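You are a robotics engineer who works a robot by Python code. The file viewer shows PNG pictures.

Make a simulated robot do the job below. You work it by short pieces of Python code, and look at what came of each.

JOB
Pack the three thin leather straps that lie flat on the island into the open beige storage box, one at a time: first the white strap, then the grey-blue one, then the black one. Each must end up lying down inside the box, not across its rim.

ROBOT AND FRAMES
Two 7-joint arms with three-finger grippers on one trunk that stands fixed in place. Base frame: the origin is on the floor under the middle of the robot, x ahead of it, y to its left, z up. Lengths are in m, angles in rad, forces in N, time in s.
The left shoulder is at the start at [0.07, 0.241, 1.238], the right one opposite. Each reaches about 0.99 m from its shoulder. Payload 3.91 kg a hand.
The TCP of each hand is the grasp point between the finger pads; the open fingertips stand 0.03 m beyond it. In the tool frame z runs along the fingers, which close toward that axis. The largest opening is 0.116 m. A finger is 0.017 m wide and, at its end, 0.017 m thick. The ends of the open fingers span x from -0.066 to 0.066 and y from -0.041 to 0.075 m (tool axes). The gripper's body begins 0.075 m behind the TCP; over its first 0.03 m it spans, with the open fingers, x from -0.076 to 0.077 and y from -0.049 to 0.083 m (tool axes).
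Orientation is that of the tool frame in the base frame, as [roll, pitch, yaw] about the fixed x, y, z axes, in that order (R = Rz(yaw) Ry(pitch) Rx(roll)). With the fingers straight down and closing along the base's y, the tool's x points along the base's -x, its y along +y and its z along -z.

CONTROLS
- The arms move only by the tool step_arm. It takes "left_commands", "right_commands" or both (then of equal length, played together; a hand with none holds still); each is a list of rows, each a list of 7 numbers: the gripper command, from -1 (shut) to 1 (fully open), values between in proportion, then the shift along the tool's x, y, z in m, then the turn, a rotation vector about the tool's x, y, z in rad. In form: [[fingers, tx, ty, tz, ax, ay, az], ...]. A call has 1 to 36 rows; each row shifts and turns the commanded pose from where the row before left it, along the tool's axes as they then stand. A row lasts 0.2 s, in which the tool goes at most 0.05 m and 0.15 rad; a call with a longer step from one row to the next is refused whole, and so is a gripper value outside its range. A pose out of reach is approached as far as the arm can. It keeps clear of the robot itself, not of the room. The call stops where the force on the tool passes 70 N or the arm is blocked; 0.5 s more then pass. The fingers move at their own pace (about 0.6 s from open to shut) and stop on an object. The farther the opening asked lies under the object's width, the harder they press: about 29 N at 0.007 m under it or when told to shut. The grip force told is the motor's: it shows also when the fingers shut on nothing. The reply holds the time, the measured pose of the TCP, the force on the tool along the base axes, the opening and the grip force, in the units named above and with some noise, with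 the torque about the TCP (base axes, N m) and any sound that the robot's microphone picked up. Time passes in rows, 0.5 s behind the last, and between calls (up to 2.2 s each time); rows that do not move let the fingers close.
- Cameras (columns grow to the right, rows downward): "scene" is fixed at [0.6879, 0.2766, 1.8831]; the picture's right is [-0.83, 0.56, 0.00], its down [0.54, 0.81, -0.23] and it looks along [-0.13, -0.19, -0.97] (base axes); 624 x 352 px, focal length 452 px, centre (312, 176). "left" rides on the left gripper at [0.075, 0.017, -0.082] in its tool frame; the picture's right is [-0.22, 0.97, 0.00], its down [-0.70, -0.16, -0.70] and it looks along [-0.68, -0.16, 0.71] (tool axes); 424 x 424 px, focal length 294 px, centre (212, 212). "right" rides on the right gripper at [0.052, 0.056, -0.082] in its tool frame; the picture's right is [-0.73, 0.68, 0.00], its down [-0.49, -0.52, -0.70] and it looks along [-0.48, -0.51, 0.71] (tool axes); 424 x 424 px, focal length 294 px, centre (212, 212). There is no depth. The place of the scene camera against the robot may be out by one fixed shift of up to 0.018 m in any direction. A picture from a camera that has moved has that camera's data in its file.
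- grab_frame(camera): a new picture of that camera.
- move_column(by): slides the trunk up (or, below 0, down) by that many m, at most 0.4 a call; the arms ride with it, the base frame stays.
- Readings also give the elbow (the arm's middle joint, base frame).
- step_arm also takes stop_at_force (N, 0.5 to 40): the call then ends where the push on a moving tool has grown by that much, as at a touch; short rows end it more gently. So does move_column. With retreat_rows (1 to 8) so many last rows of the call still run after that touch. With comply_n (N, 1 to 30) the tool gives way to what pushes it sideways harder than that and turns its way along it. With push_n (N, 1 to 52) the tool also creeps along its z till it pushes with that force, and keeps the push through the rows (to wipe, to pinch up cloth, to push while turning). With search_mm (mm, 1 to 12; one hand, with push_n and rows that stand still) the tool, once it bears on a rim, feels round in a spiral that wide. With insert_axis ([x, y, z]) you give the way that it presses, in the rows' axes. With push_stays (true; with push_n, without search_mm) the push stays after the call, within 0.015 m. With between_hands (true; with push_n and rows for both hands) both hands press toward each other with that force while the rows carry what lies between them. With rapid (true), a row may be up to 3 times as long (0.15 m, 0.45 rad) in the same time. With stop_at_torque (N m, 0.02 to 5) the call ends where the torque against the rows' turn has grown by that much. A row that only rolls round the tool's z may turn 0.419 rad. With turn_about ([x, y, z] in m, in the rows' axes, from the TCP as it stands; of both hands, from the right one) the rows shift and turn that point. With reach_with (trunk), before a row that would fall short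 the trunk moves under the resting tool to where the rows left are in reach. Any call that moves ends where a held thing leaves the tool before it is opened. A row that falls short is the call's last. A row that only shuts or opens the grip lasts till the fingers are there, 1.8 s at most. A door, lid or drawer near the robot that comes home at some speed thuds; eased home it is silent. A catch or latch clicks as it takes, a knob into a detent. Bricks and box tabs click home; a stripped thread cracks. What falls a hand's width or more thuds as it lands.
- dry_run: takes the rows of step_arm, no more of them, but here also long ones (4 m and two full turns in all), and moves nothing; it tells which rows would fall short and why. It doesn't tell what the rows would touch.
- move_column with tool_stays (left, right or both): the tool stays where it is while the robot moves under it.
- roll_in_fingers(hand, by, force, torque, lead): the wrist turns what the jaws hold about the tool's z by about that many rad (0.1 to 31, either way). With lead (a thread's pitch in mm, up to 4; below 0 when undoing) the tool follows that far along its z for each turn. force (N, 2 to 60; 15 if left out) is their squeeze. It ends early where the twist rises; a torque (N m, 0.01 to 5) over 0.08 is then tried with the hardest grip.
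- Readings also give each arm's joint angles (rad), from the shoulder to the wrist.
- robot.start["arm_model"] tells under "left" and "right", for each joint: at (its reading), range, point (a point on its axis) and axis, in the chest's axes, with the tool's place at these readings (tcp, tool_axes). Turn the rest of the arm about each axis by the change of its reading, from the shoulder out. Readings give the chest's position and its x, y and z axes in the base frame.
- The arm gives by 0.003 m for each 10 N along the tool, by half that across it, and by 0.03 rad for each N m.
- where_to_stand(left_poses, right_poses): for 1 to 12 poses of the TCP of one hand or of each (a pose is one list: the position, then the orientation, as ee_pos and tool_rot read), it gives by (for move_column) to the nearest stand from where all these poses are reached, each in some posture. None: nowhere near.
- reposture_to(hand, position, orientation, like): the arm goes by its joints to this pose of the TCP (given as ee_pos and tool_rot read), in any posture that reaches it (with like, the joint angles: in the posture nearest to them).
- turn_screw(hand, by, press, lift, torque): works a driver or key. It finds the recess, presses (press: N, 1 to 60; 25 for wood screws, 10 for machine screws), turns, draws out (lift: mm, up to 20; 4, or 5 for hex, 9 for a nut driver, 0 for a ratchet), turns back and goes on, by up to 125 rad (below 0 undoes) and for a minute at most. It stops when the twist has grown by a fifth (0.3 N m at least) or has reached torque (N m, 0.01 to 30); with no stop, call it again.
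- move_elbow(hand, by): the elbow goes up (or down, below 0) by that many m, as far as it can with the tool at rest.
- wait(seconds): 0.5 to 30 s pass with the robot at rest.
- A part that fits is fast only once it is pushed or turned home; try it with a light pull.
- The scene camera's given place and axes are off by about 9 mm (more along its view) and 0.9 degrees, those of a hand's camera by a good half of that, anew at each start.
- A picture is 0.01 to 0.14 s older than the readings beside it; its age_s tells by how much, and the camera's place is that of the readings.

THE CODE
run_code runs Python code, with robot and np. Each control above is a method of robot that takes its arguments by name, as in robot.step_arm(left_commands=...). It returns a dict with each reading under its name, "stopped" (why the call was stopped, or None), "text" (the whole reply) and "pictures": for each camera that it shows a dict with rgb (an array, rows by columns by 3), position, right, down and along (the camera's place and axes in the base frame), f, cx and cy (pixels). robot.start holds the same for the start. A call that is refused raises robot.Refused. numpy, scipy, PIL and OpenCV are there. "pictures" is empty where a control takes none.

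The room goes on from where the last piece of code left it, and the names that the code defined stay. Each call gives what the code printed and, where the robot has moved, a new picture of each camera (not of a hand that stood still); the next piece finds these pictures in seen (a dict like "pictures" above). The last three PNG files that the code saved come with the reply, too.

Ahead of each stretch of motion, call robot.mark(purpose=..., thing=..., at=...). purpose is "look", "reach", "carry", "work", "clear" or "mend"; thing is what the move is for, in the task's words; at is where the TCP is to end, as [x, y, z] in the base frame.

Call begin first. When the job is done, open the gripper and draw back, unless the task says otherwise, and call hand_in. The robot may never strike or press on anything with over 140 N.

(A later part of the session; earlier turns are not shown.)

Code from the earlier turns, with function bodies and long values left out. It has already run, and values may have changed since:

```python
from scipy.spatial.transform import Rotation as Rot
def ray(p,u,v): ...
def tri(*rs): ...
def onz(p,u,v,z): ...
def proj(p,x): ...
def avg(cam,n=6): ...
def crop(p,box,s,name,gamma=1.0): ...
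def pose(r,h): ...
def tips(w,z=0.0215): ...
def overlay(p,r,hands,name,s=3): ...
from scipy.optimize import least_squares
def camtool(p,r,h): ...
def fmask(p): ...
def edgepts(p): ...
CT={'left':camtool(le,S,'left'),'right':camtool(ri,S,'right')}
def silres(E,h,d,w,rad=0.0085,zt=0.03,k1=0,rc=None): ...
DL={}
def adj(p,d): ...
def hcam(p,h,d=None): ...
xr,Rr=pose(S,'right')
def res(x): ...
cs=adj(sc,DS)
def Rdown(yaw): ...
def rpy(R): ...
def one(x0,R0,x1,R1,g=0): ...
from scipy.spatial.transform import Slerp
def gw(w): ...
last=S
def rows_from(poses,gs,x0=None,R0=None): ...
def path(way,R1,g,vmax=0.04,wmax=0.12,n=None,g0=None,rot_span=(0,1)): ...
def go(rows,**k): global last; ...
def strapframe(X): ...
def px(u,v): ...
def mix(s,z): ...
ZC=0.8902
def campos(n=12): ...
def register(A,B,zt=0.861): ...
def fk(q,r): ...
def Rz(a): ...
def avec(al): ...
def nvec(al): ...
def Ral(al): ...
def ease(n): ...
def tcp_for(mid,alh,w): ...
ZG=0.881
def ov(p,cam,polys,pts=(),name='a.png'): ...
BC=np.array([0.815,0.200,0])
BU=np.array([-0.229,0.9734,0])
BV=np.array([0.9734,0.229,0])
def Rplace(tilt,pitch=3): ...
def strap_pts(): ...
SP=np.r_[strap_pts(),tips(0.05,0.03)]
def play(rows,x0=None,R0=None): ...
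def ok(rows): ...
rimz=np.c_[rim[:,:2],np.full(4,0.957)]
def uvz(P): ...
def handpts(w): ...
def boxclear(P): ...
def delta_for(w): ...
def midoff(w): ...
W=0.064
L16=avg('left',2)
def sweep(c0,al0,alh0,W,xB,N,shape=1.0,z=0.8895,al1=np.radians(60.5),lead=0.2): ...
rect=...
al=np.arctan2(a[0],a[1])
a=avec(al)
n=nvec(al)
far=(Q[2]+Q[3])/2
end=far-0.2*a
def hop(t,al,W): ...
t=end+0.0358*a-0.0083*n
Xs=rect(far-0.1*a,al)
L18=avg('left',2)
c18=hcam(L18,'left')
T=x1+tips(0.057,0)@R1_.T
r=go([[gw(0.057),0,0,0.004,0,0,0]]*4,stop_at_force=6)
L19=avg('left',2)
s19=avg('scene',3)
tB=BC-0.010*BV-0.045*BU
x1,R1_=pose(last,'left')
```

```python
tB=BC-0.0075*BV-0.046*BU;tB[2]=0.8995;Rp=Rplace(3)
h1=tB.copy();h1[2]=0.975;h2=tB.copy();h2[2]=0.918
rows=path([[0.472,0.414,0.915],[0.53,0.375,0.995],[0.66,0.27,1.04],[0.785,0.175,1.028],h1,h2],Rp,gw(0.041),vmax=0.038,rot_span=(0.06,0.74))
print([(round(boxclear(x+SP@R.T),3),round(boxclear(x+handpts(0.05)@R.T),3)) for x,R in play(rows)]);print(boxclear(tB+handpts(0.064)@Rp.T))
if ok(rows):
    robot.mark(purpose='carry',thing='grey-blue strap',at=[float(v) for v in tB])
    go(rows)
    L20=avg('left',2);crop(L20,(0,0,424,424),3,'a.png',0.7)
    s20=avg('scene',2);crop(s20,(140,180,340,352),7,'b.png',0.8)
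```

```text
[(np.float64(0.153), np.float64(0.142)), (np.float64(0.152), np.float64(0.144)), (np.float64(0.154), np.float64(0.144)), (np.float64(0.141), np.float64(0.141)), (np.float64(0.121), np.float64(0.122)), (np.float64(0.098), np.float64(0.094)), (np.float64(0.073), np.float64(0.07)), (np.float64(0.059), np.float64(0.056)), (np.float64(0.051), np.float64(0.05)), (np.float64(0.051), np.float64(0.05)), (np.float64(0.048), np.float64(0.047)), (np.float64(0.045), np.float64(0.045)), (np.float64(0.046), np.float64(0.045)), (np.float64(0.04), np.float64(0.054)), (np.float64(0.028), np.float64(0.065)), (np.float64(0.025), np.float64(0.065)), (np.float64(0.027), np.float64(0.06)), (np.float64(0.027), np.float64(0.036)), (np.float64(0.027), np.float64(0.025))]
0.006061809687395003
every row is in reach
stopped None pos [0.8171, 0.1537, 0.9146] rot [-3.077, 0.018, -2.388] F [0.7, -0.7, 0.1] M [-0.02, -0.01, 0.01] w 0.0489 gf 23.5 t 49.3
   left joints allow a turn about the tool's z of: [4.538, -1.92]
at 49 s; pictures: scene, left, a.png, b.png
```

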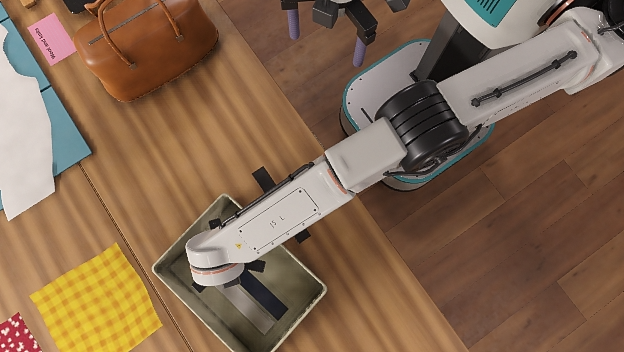

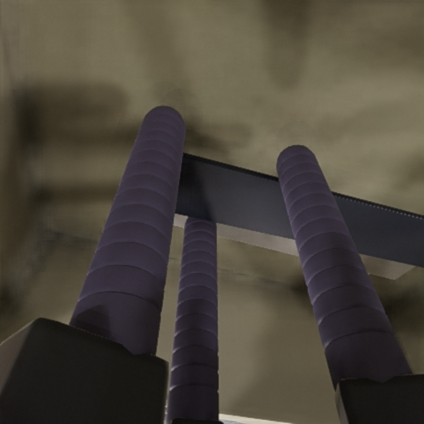

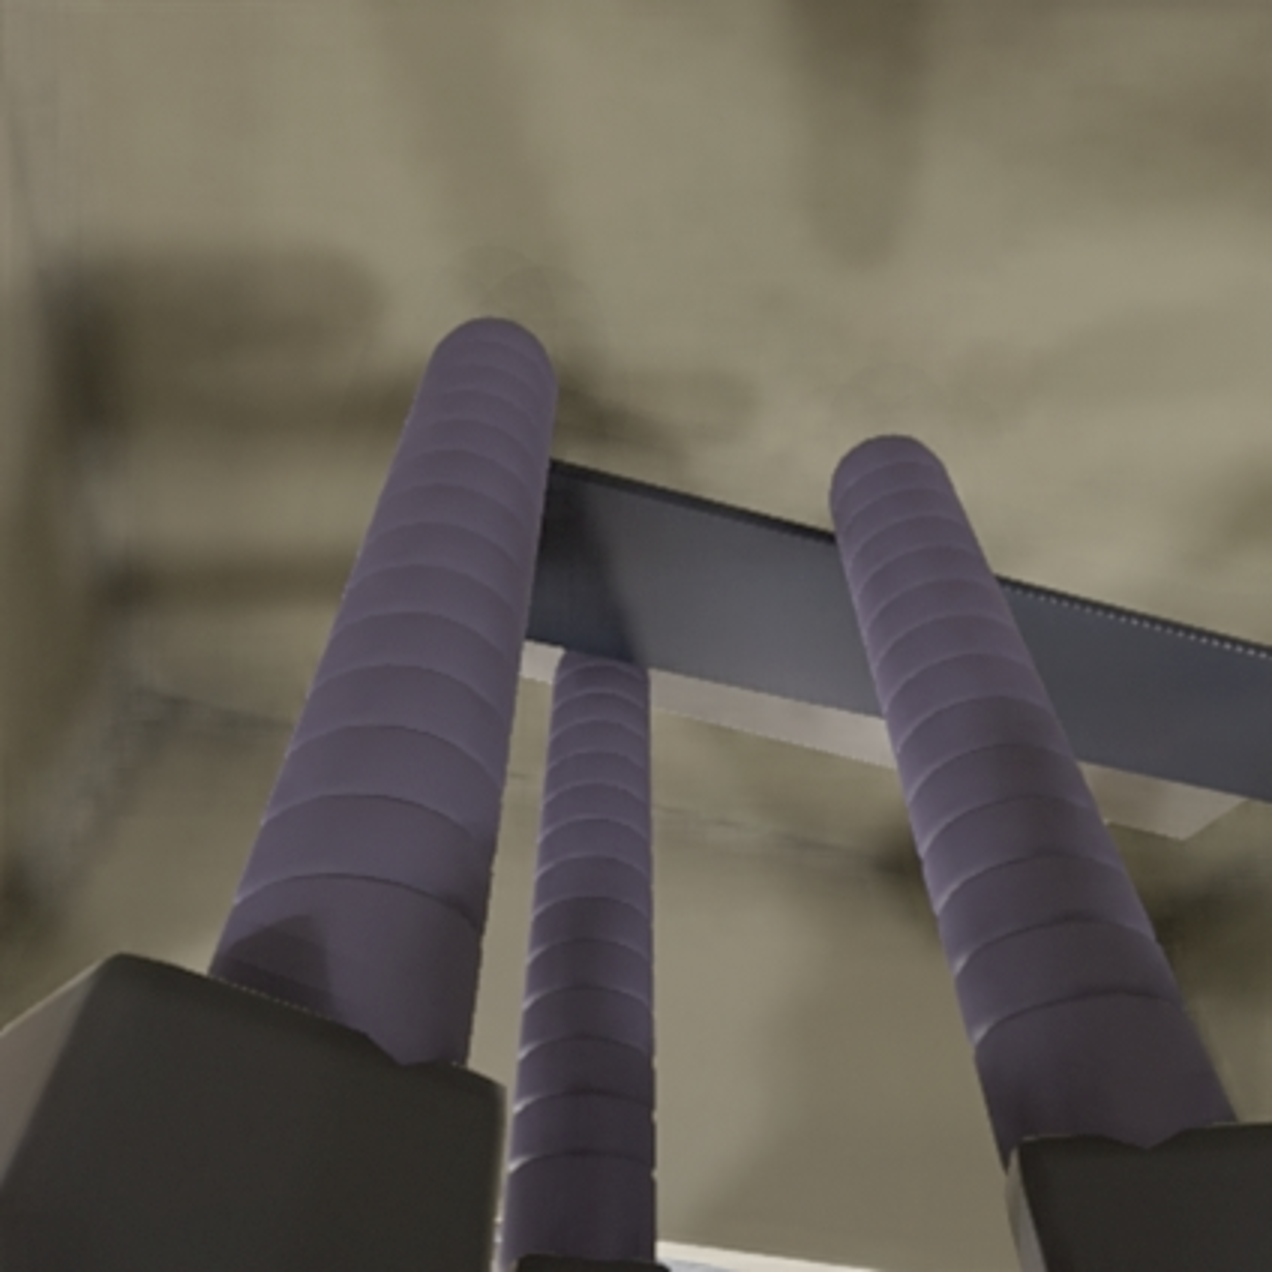

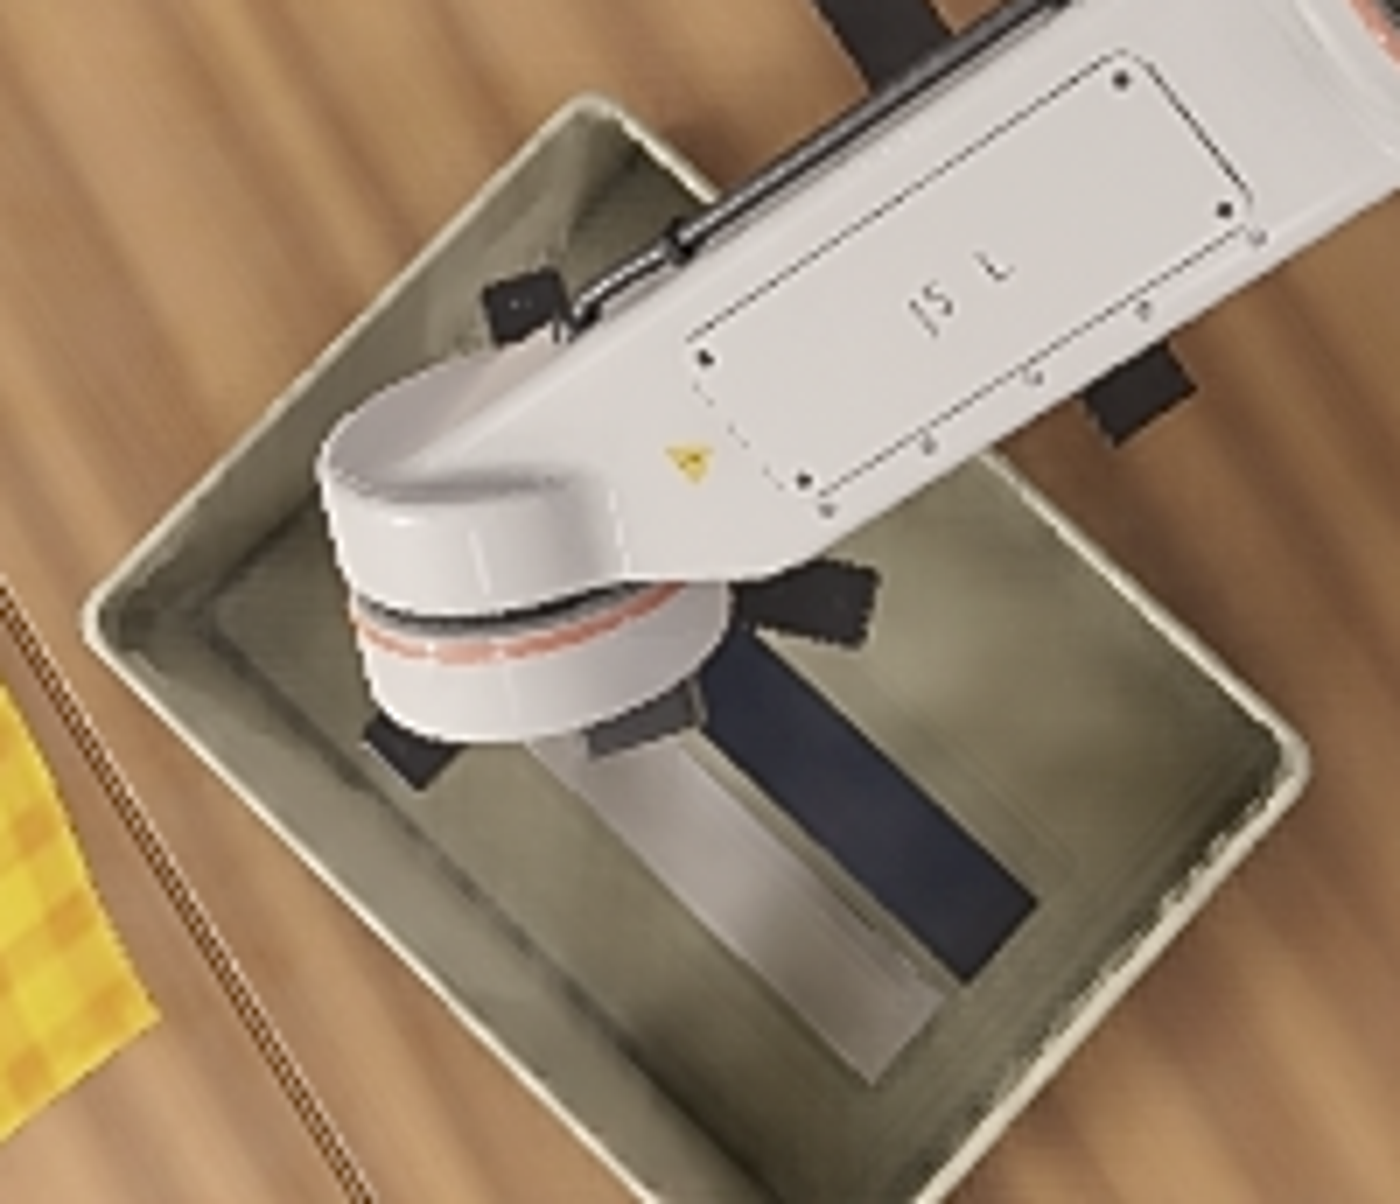

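```python
r=go([[gw(0.041),*(Rp.T@[0,0,-0.0048]),0,0,0]]*3,stop_at_force=4)
if r['left_ee_pos'][2]<0.908:
    robot.mark(purpose='clear',thing='grey-blue strap',at=[0.80,0.15,1.02])
    go([[gw(0.062),0,0,0,0,0,0]])
L21=avg('left',2);crop(L21,(0,0,424,424),3,'a.png',0.7)
s21=avg('scene',2);crop(s21,(140,150,340,352),6,'b.png',0.8)
```

```text
stopped None pos [0.8169, 0.1532, 0.9] rot [-3.077, 0.016, -2.388] F [0.1, -0.9, -0.6] M [-0.01, 0.01, 0.01] w 0.0489 gf 22.6 t 50.3
   left joints allow a turn about the tool's z of: [4.538, -1.92]
stopped None pos [0.817, 0.1533, 0.8997] rot [-3.079, 0.016, -2.387] F [-0.2, -0.3, 0.2] M [0.0, -0.03, 0.0] w 0.0624 gf 0.1 t 50.8
   left joints allow a turn about the tool's z of: [4.538, -1.92]
at 51 s; pictures: scene, left, a.png, b.png
```

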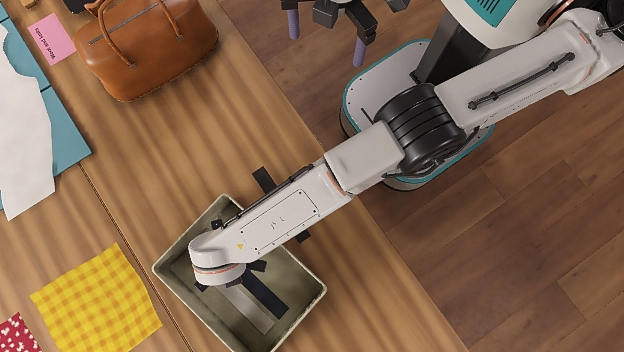

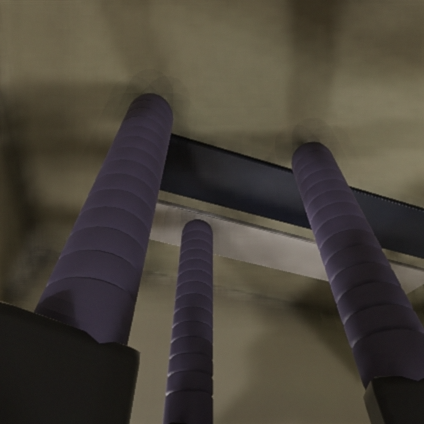

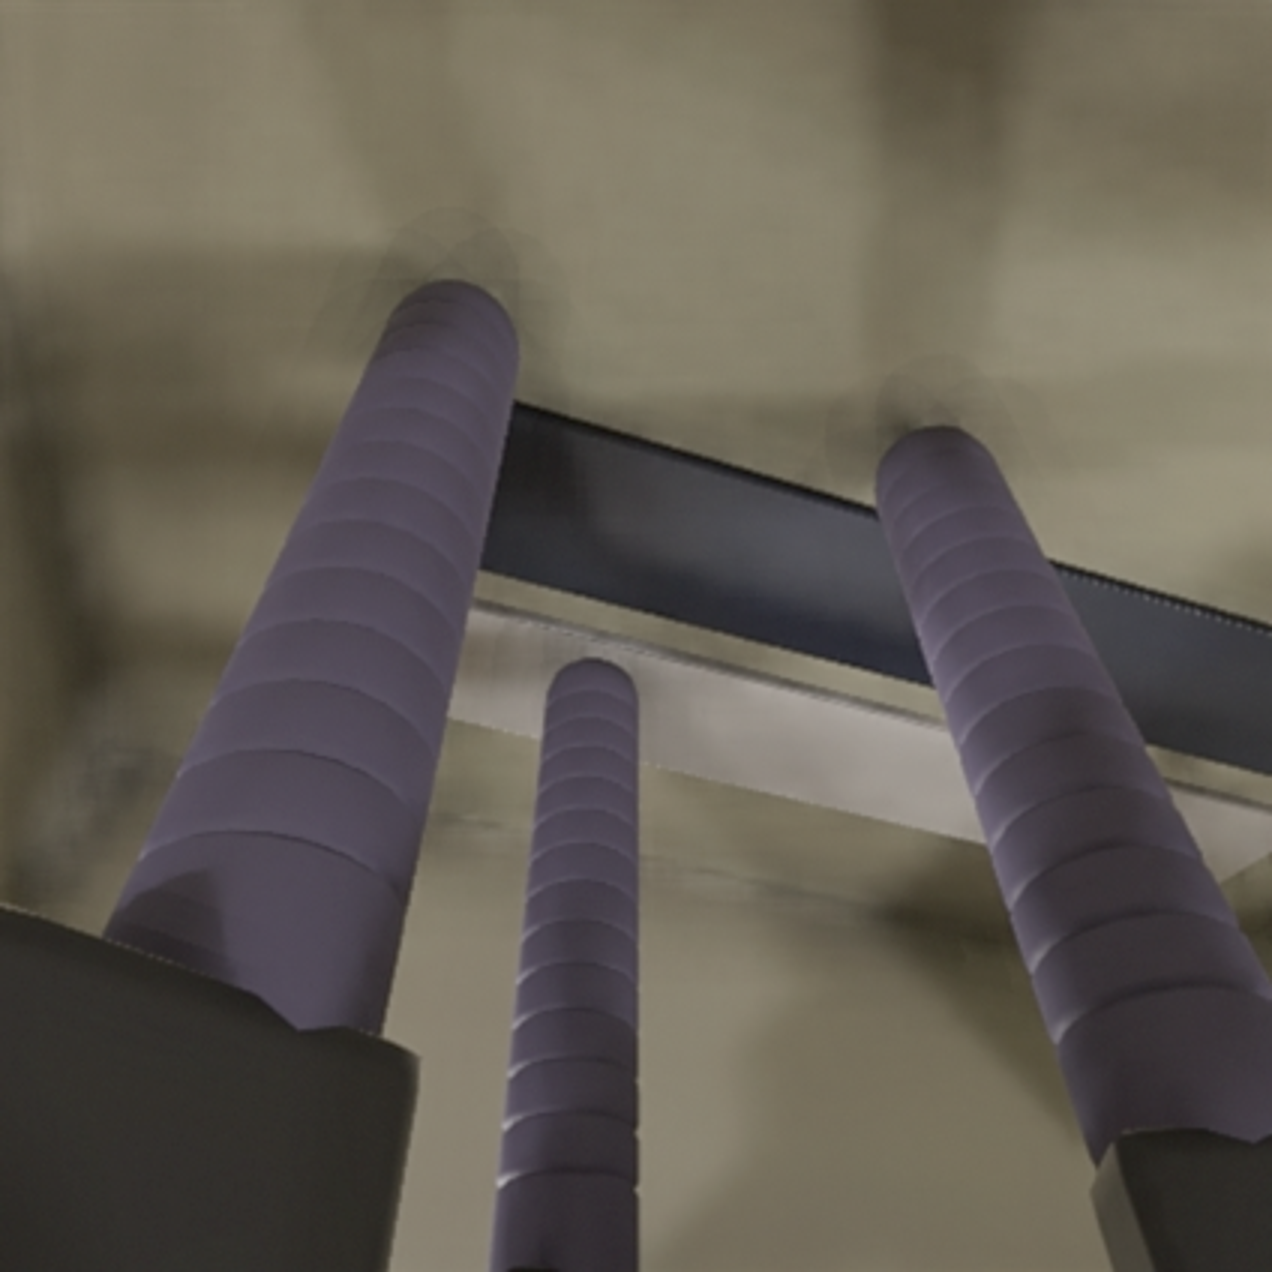

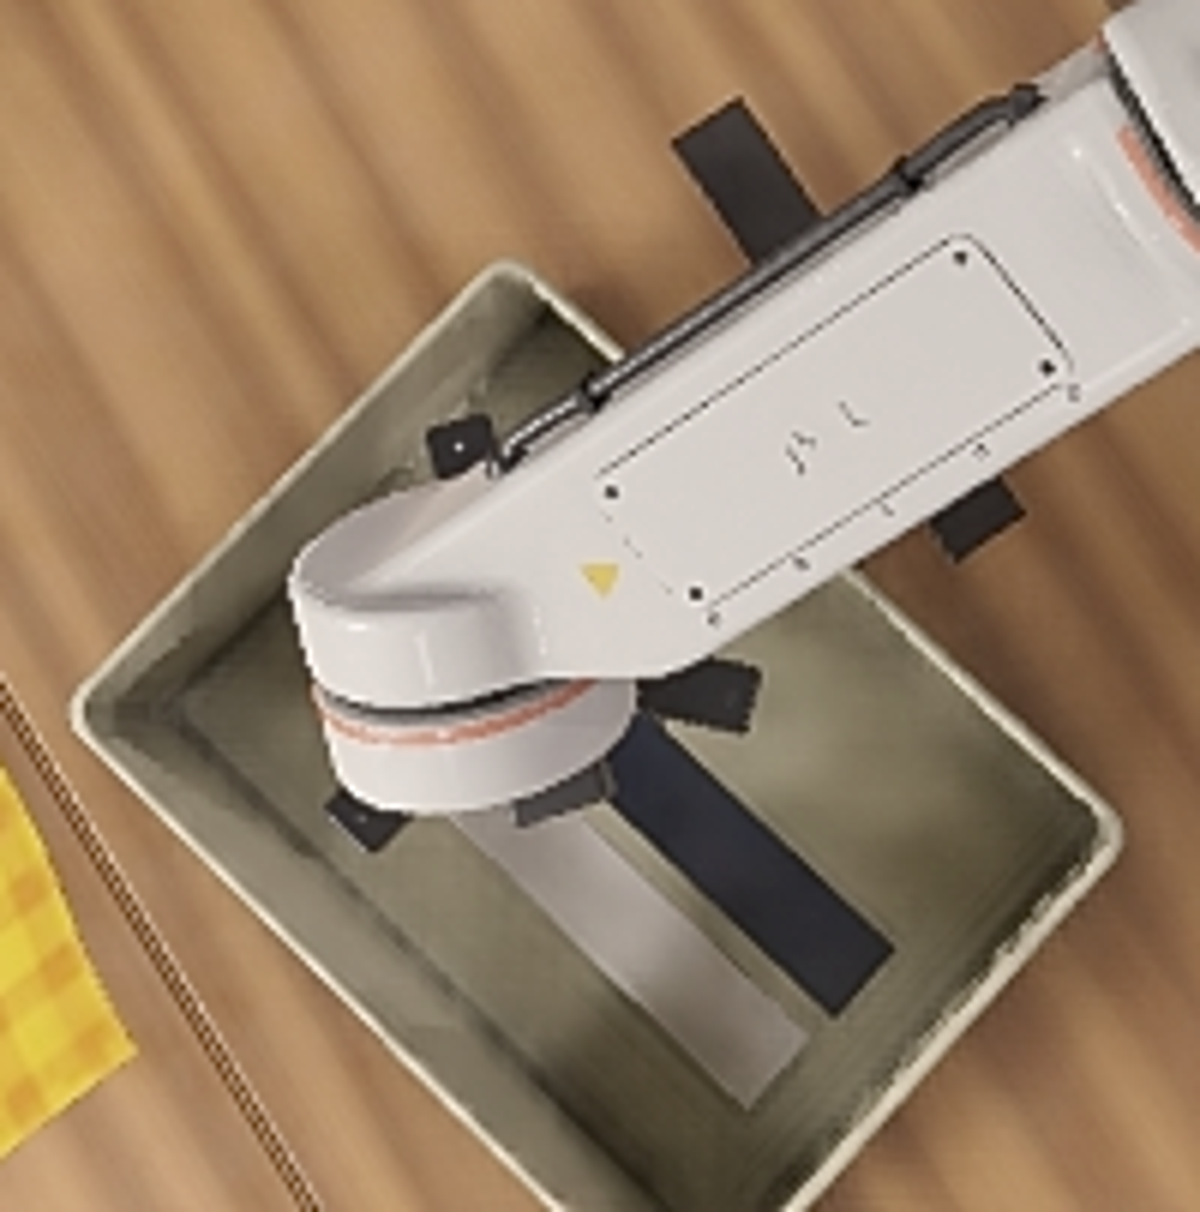

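```python
Xk=np.array([[0.6735,0.0075,0.863],[0.6415,0.0078,0.863],[0.642,0.207,0.863],[0.674,0.2065,0.863]])
ck,a,n=strapframe(Xk);alk=np.arctan2(a[0],a[1]);print(ck,np.degrees(alk))
def delta0(w,sep=0.0545):return np.arccos(sep/(1.732*(w/2+0.0085)))-np.radians(30)
for W in (0.064,0.074,0.082,0.09):
    ps,cend=sweep(ck,alk,alk+delta0(W),W,0.529,16,shape=1.6,lead=0.12)
    print(W,np.degrees(delta0(W)).round(1),np.degrees(delta_for(W)).round(1),round(2*midoff(W)-0.008,3),[float(round(boxclear(x+handpts(W)@R.T),3)) for x,R in ps[:8]],cend.round(3),ps[0][0].round(3),ps[-1][0].round(3))
```

```text
[0.65775 0.1072  0.863  ] 0.14388663753326486
0.064 9.0 19.6 0.061 [0.0, 0.0, 0.0, 0.005, 0.013, 0.02, 0.027, 0.034] [0.529 0.169 0.863] [0.645 0.126 0.89 ] [0.54  0.193 0.89 ]
0.074 16.2 24.7 0.072 [0.0, 0.0, 0.0, 0.004, 0.013, 0.02, 0.027, 0.034] [0.529 0.169 0.863] [0.641 0.132 0.89 ] [0.543 0.198 0.89 ]
0.082 20.5 27.9 0.081 [0.0, 0.0, 0.0, 0.005, 0.013, 0.02, 0.027, 0.035] [0.529 0.169 0.863] [0.639 0.136 0.89 ] [0.546 0.202 0.89 ]
0.09 24.0 30.6 0.089 [0.0, 0.0, 0.0, 0.006, 0.014, 0.021, 0.028, 0.035] [0.529 0.169 0.863] [0.636 0.14  0.89 ] [0.548 0.206 0.89 ]
at 51 s; pictures: none, as the robot has not moved
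```

```python
def tp(x,rp):return np.array(x),Rot.from_euler('xyz',rp).as_matrix()
obs=[((xr,Rr),np.array([(428,65),(578,133),(428,175),(575,232)])/8+(260,0)),
(tp([0.5418,0.4584,0.8906],[3.14,0.003,2.268]),np.array([(295,728),(345,882),(268,716),(315,868)])/10+(370,235)),
(tp([0.53,0.1508,0.893],[-3.138,0.004,2.724]),np.array([(548,395),(614,463),(543,415),(608,487)])/7+(240,130)),
(tp([0.5504,0.1258,0.8922],[-3.139,0.0,-3.002]),np.array([(498,447),(600,470),(497,475),(595,497)])/7+(240,130))]
def hres(x):
    an,r1,z1,r2,z2,b=x;e=np.array([np.cos(an),np.sin(an),0]);f=np.array([-e[1],e[0],0]);o=[]
    P=[e*r1+f*b+[0,0,z1],e*r1-f*b+[0,0,z1],e*r2+f*b+[0,0,z2],e*r2-f*b+[0,0,z2]]
    for (t_,R),uv in obs:o+=[proj(cs,t_+R@p)-q for p,q in zip(P,uv)]
    return np.ravel(o)
s=least_squares(hres,[2.6,0.06,-0.11,0.06,-0.08,0.015],x_scale=0.01);print(np.degrees(s.x[0]),s.x[1:].round(4),s.fun.round(1))
```

```text
150.59263974968374 [ 0.0514 -0.1112  0.052  -0.0789  0.0145] [ 1.   0.   1.5 -0.   0.6 -0.5  0.6  0.5  1.4 -0.3  0.7 -0.4  0.6 -0.2
 -0.  -0.6 -1.2  0.5 -1.3  1.6 -1.   0.7 -1.3  0.9 -0.1 -0.3 -1.   0.8
 -0.1 -1.4 -0.9 -0.3]
at 51 s; pictures: none, as the robot has not moved
```

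```python
def handpts(w):
    P=[];r=w/2+0.0085
    for an in (90,210,330):
        e=np.array([np.cos(np.radians(an)),np.sin(np.radians(an)),0]);f=np.array([-e[1],e[0],0]);z=np.array([0,0,1.])
        for zz in (0.03,0.01,-0.01,-0.03):
            for k in (e,-e,f,-f):P.append(e*r+k*(0.0085 if zz<0.03 else 0.004)+z*zz)
        for s_ in (-1,1):
            P+= [e*(r+0.016)+f*0.013*s_-z*0.048,e*(r+0.016)+f*0.013*s_-z*0.062]
            P+= [e*q+f*0.012*s_-z*0.072 for q in (0.04,0.055,0.07,0.083)]
    for an,r0,r1 in ((12.5,0.07,0.105),(150,0.03,0.056)):
        e=np.array([np.cos(np.radians(an)),np.sin(np.radians(an)),0]);f=np.array([-e[1],e[0],0])
        P+=[e*q+f*0.016*s_+np.array([0,0,-0.072]) for q in np.linspace(r0,r1,4) for s_ in (-1,1)]
    return np.array(P)
for W in (0.064,0.074,0.082,0.09):
    ps,cend=sweep(ck,alk,alk+delta0(W),W,0.529,16,shape=1.6,lead=0.12)
    x,R=ps[0];P=x+handpts(W)@R.T
    print(W,[float(round(boxclear(x+handpts(W)@R.T),3)) for x,R in ps[:8]],'outer gap',round(-0.108-((P-BC)@BV).max(),4))
# jaw block size from the hand picture at w=0.064: corners of the block under the near finger
ct=dict(L16);o,Rc=CT['left'];ct['position']=o;ct['right'],ct['down'],ct['along']=Rc.T;ct=adj(ct,DL['left'])
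for zz in (-0.04,-0.045,-0.05):
    e=np.array([0.866,-0.5,0]);f=np.array([0.5,0.866,0])
    print(zz,[(round(float(q@e-0.0405),4),round(float(q@f),4)) for q in (onz(ct,403/3,1050/3,zz),onz(ct,0,905/3,zz))])
```

```text
0.064 [0.001, 0.0, 0.0, 0.012, 0.021, 0.031, 0.041, 0.052] outer gap -0.007
0.074 [0.0, 0.0, 0.004, 0.017, 0.026, 0.036, 0.046, 0.057] outer gap -0.0014
0.082 [0.003, 0.004, 0.008, 0.021, 0.03, 0.04, 0.05, 0.061] outer gap 0.0027
0.09 [0.007, 0.008, 0.011, 0.024, 0.034, 0.043, 0.053, 0.064] outer gap 0.0066
-0.04 [(-0.0424, -0.0467), (0.0058, -0.0464)]
-0.045 [(-0.0351, -0.0353), (0.0075, -0.0351)]
-0.05 [(-0.0278, -0.024), (0.0093, -0.0238)]
at 51 s; pictures: none, as the robot has not moved
```

```python
W=0.088
def midoff(w):return 0.005+0.5*np.sqrt(3*(w/2+0.0085)**2-0.0455**2)
alh=alk+delta0(W,0.054);tk=tcp_for(ck+midoff(W)*avec(alk),alh,W);tk[2]=ZC;hv=tk.copy();hv[2]=0.913
h1=tk.copy();h1[2]=0.97
rows=path([[0.813,0.153,0.955],[0.79,0.15,1.013],[0.72,0.143,1.033],[0.655,0.138,1.012],h1,hv],Ral(alh),gw(W),vmax=0.036,rot_span=(0.2,0.75))
ws=[]
for i,(x,R) in enumerate(play(rows)):
    w=0.062 if i<4 else W;rows[i][0]=gw(w);ws.append(w)
print(tk,[float(round(boxclear(x+handpts(w)@R.T),3)) for (x,R),w in zip(play(rows),ws)],boxclear(tk+handpts(W)@Ral(alh).T))
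if ok(rows):
    robot.mark(purpose='reach',thing='black strap',at=[float(v) for v in tk])
    go(rows)
    L22=avg('left',2);c22=hcam(L22,'left');x1,R1_=pose(last,'left');T=x1+tips(W,0)@R1_.T;T[:,2]=0.863
    ov(L22,c22,[Xk,rimz],T)
    s22=avg('scene',2);crop(s22,(140,150,340,352),6,'b.png',0.8)
```

```text
[0.63670314 0.13602938 0.8902    ] [0.018, 0.04, 0.056, 0.053, 0.034, 0.038, 0.041, 0.035, 0.026, 0.031, 0.031, 0.021, 0.018] 0.006769364090723501
every row is in reach
stopped None pos [0.6369, 0.1355, 0.9113] rot [3.138, 0.007, -3.028] F [0.5, 0.0, -0.8] M [0.04, -0.03, -0.02] w 0.0886 gf 0.0 t 54.5
   left joints allow a turn about the tool's z of: [4.538, -1.047]
at 55 s; pictures: scene, left, a.png, b.png
```

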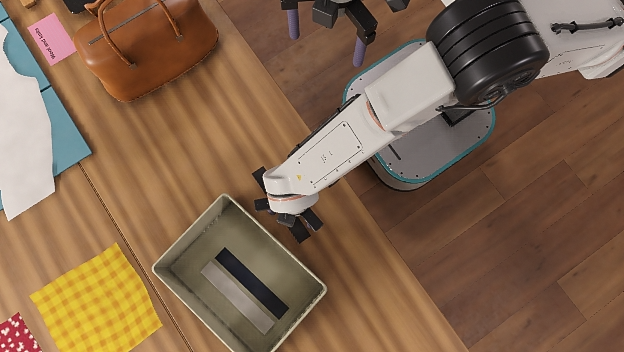

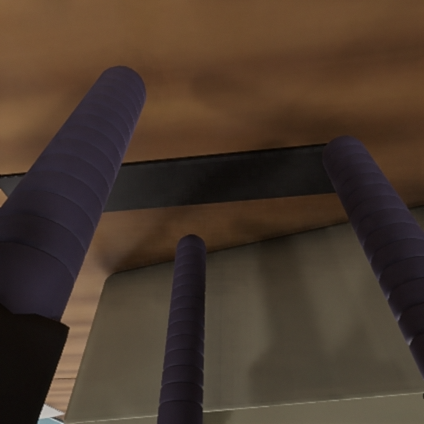

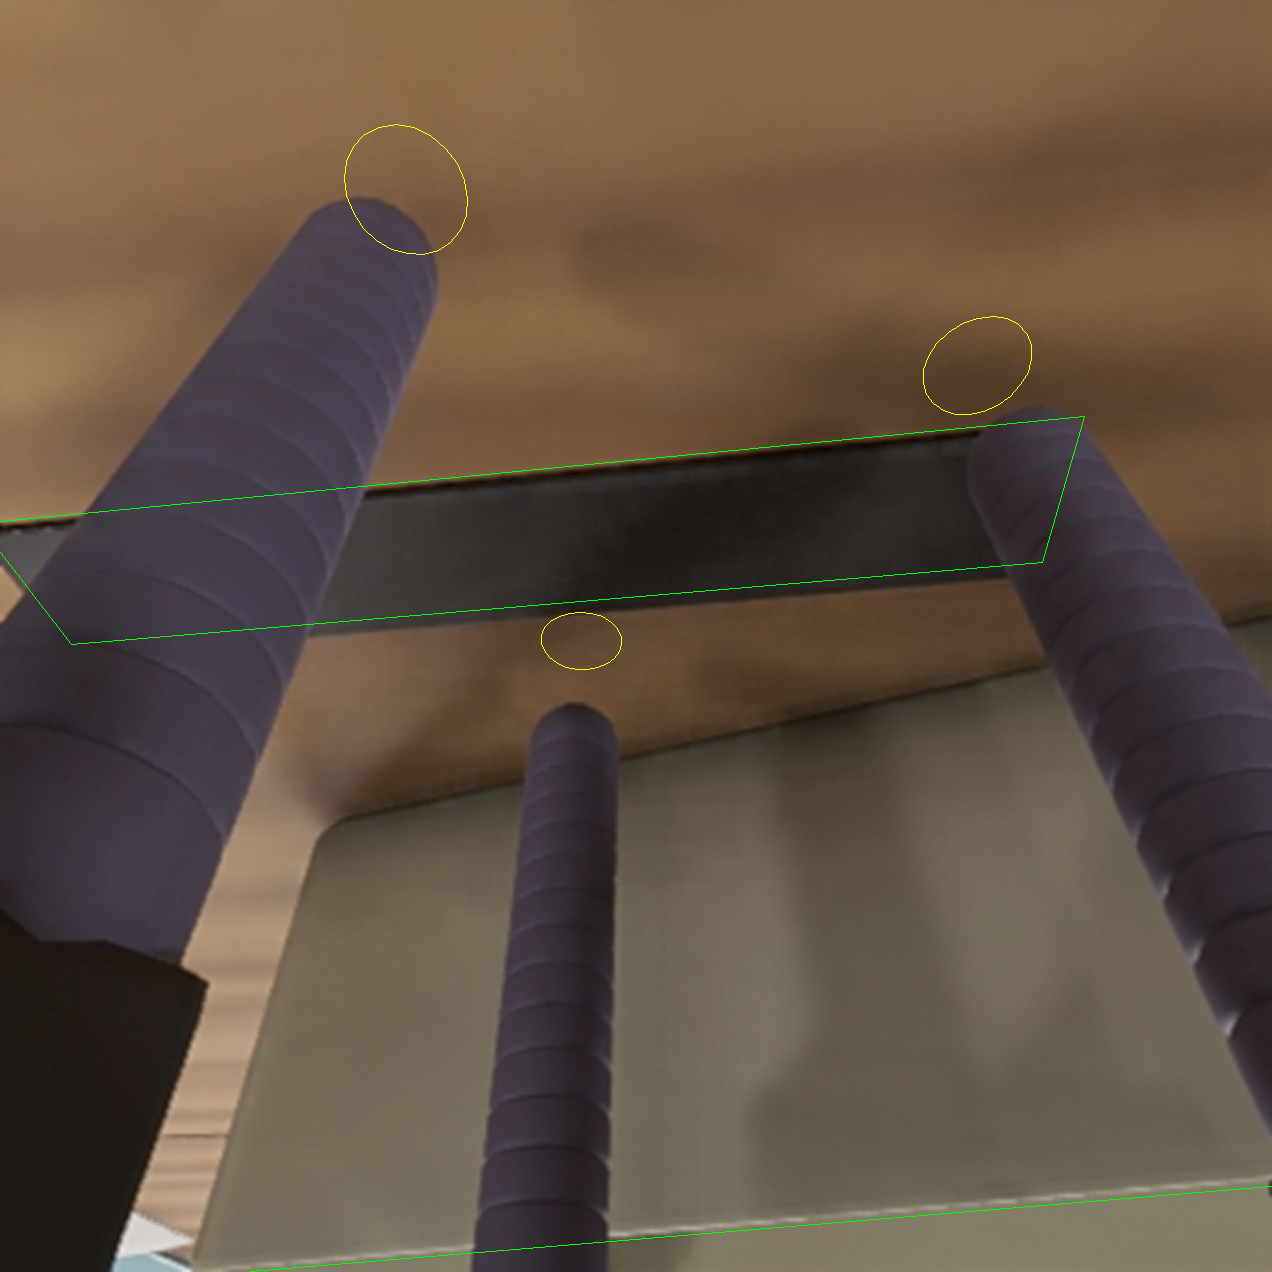

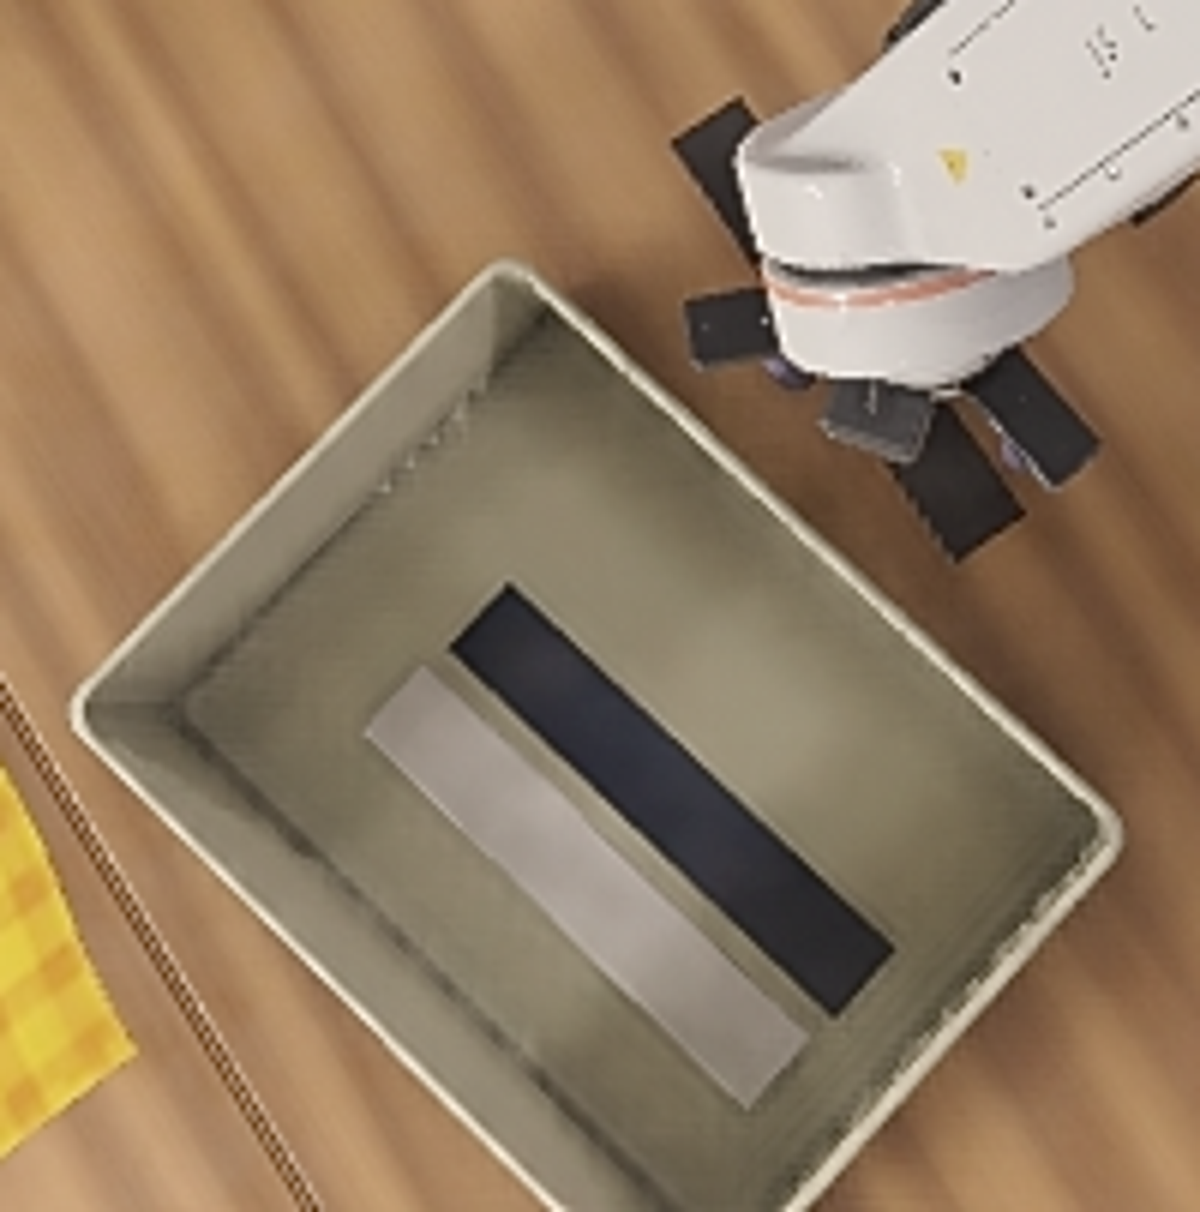

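```python
x1,R1_=pose(last,'left');t=x1+np.array([0.001,0,0])
poses=[(np.r_[t[:2],z],Ral(alh)) for z in (0.902,0.896,0.893,0.8905,0.888,0.886,0.884)]
go(rows_from(poses,[gw(W)]*len(poses)),stop_at_force=4)
L23=avg('left',2);c23=hcam(L23,'left');x1,R1_=pose(last,'left');T=x1+tips(W,0)@R1_.T;T[:,2]=0.863
ov(L23,c23,[Xk],T)
```

```text
stopped stopped in row 7 (left hand): the force on the tool changed by as much as was asked; the commanded pose now lies on the row's line, as far along as the tool got pos [0.639, 0.1362, 0.8903] rot [-3.14, 0.0, -3.035] F [-0.2, 0.0, -0.2] M [0.0, 0.0, -0.03] w 0.0886 gf 0.0 t 56.6
   left joints allow a turn about the tool's z of: [4.363, -1.222]
   stopped in row 7 (left hand): the force on the tool changed by as much as was asked; the commanded pose now lies on the row's line, as far along as the tool got
at 57 s; pictures: scene, left, a.png
```

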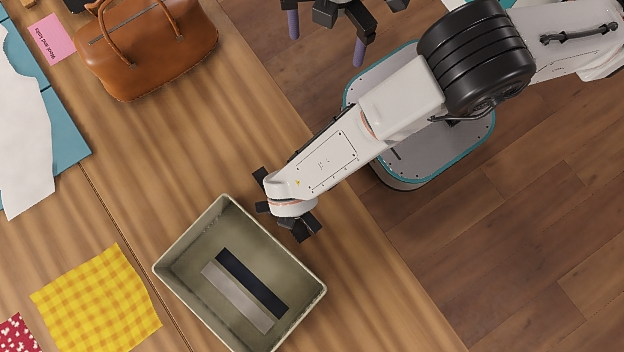

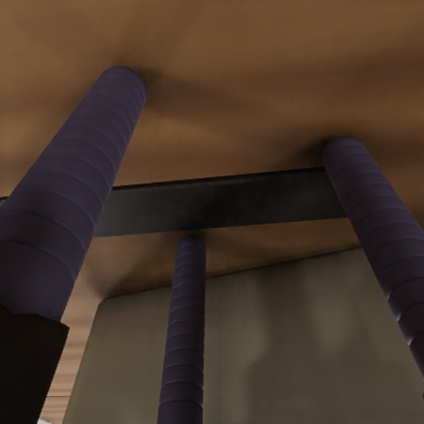

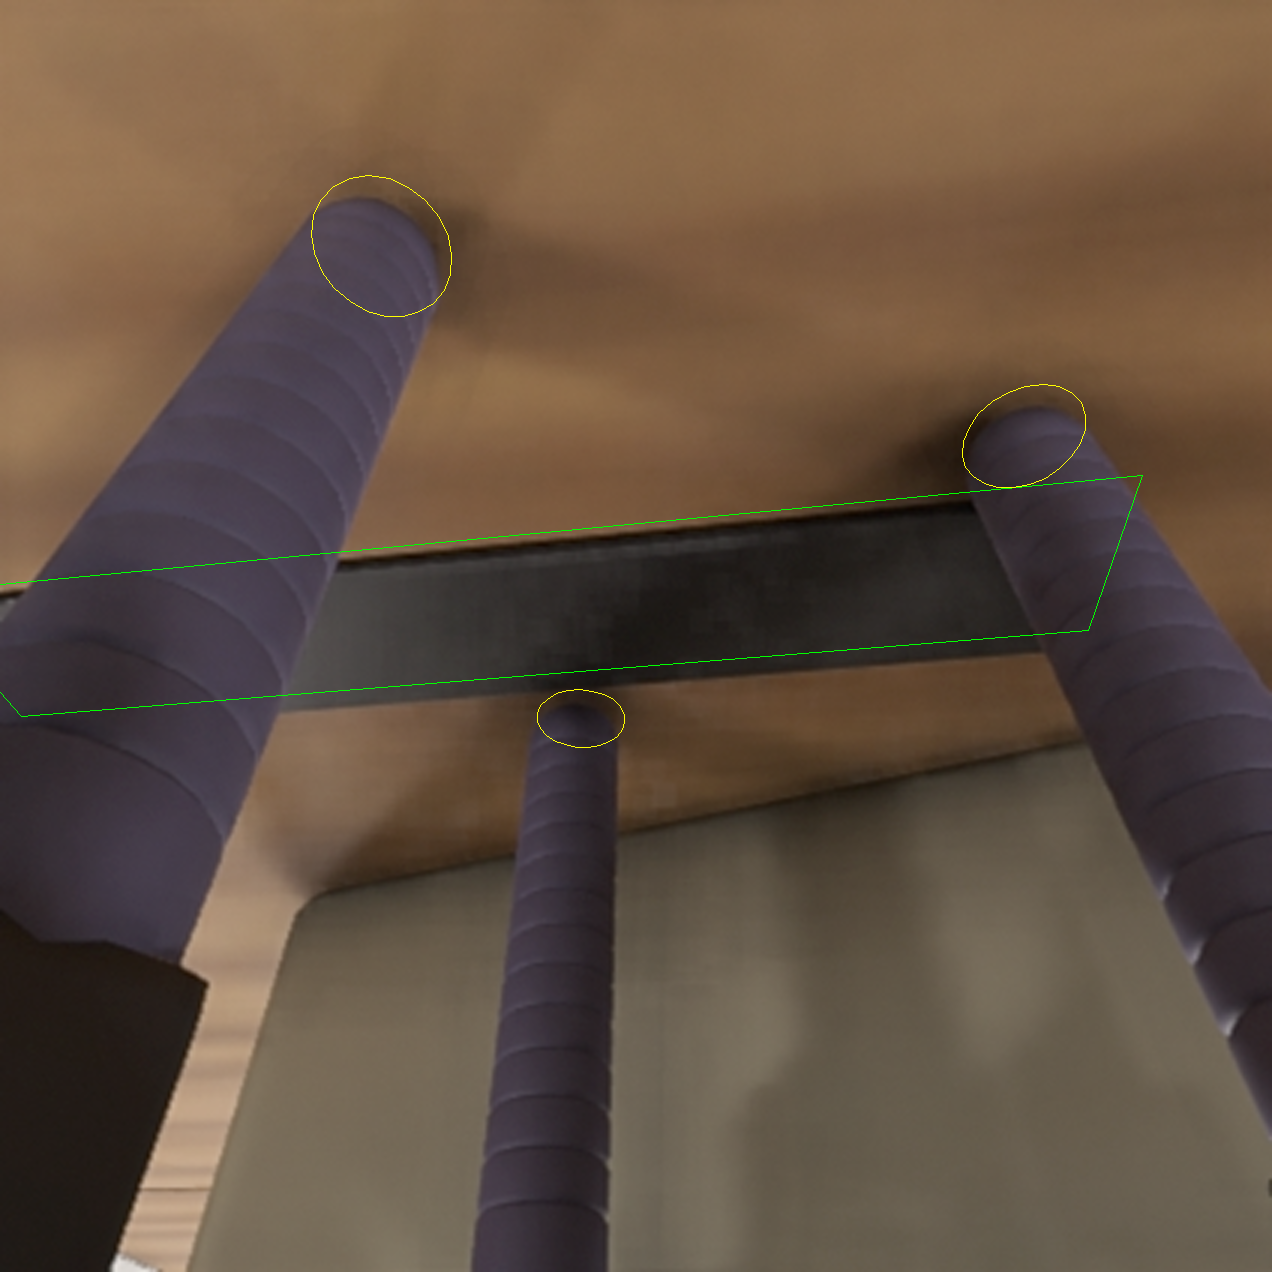

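```python
ck2=ck+np.array([0.0015,0,0]);N=16
ps,cend=sweep(ck2,alk,alh,W,0.528,N,shape=1.6,lead=0.08,al1=np.radians(59.5));print(ps[0][0],ps[-1][0],cend)
x1,R1_=pose(last,'left');xs=np.array([0.6385,0.136,0.8903])
rows=rows_from(ps[1:],[gw(W)]*N,xs,R1_);print(np.abs(np.array(rows)[:,1:]).max(0))
if ok(rows):
    robot.mark(purpose='work',thing='black strap',at=[float(v) for v in ps[-1][0]])
    go(rows)
    L24=avg('left',3);c24=hcam(L24,'left')
    ov(L24,c24,[rect(cend,np.radians(60.5)),[[0.501,0.05,0.86],[0.501,0.3,0.86]]])
    s24=avg('scene',3);crop(s24,(280,130,420,270),8,'b.png',0.7)
```

```text
[0.63820314 0.13602938 0.8895    ] [0.54337417 0.20515923 0.8895    ] [0.528      0.16972676 0.863     ]
[1.15517361e-02 3.66473549e-03 7.98626877e-04 1.59251945e-03
 2.53158524e-05 1.25406644e-01]
every row is in reach
stopped None pos [0.5438, 0.2047, 0.8916] rot [-3.141, 0.004, 2.101] F [-0.6, -1.8, 2.6] M [0.03, -0.08, -0.06] w 0.0886 gf 0.1 t 60.2
   left joints allow a turn about the tool's z of: [3.316, -2.793]
at 60 s; pictures: scene, left, a.png, b.png
```

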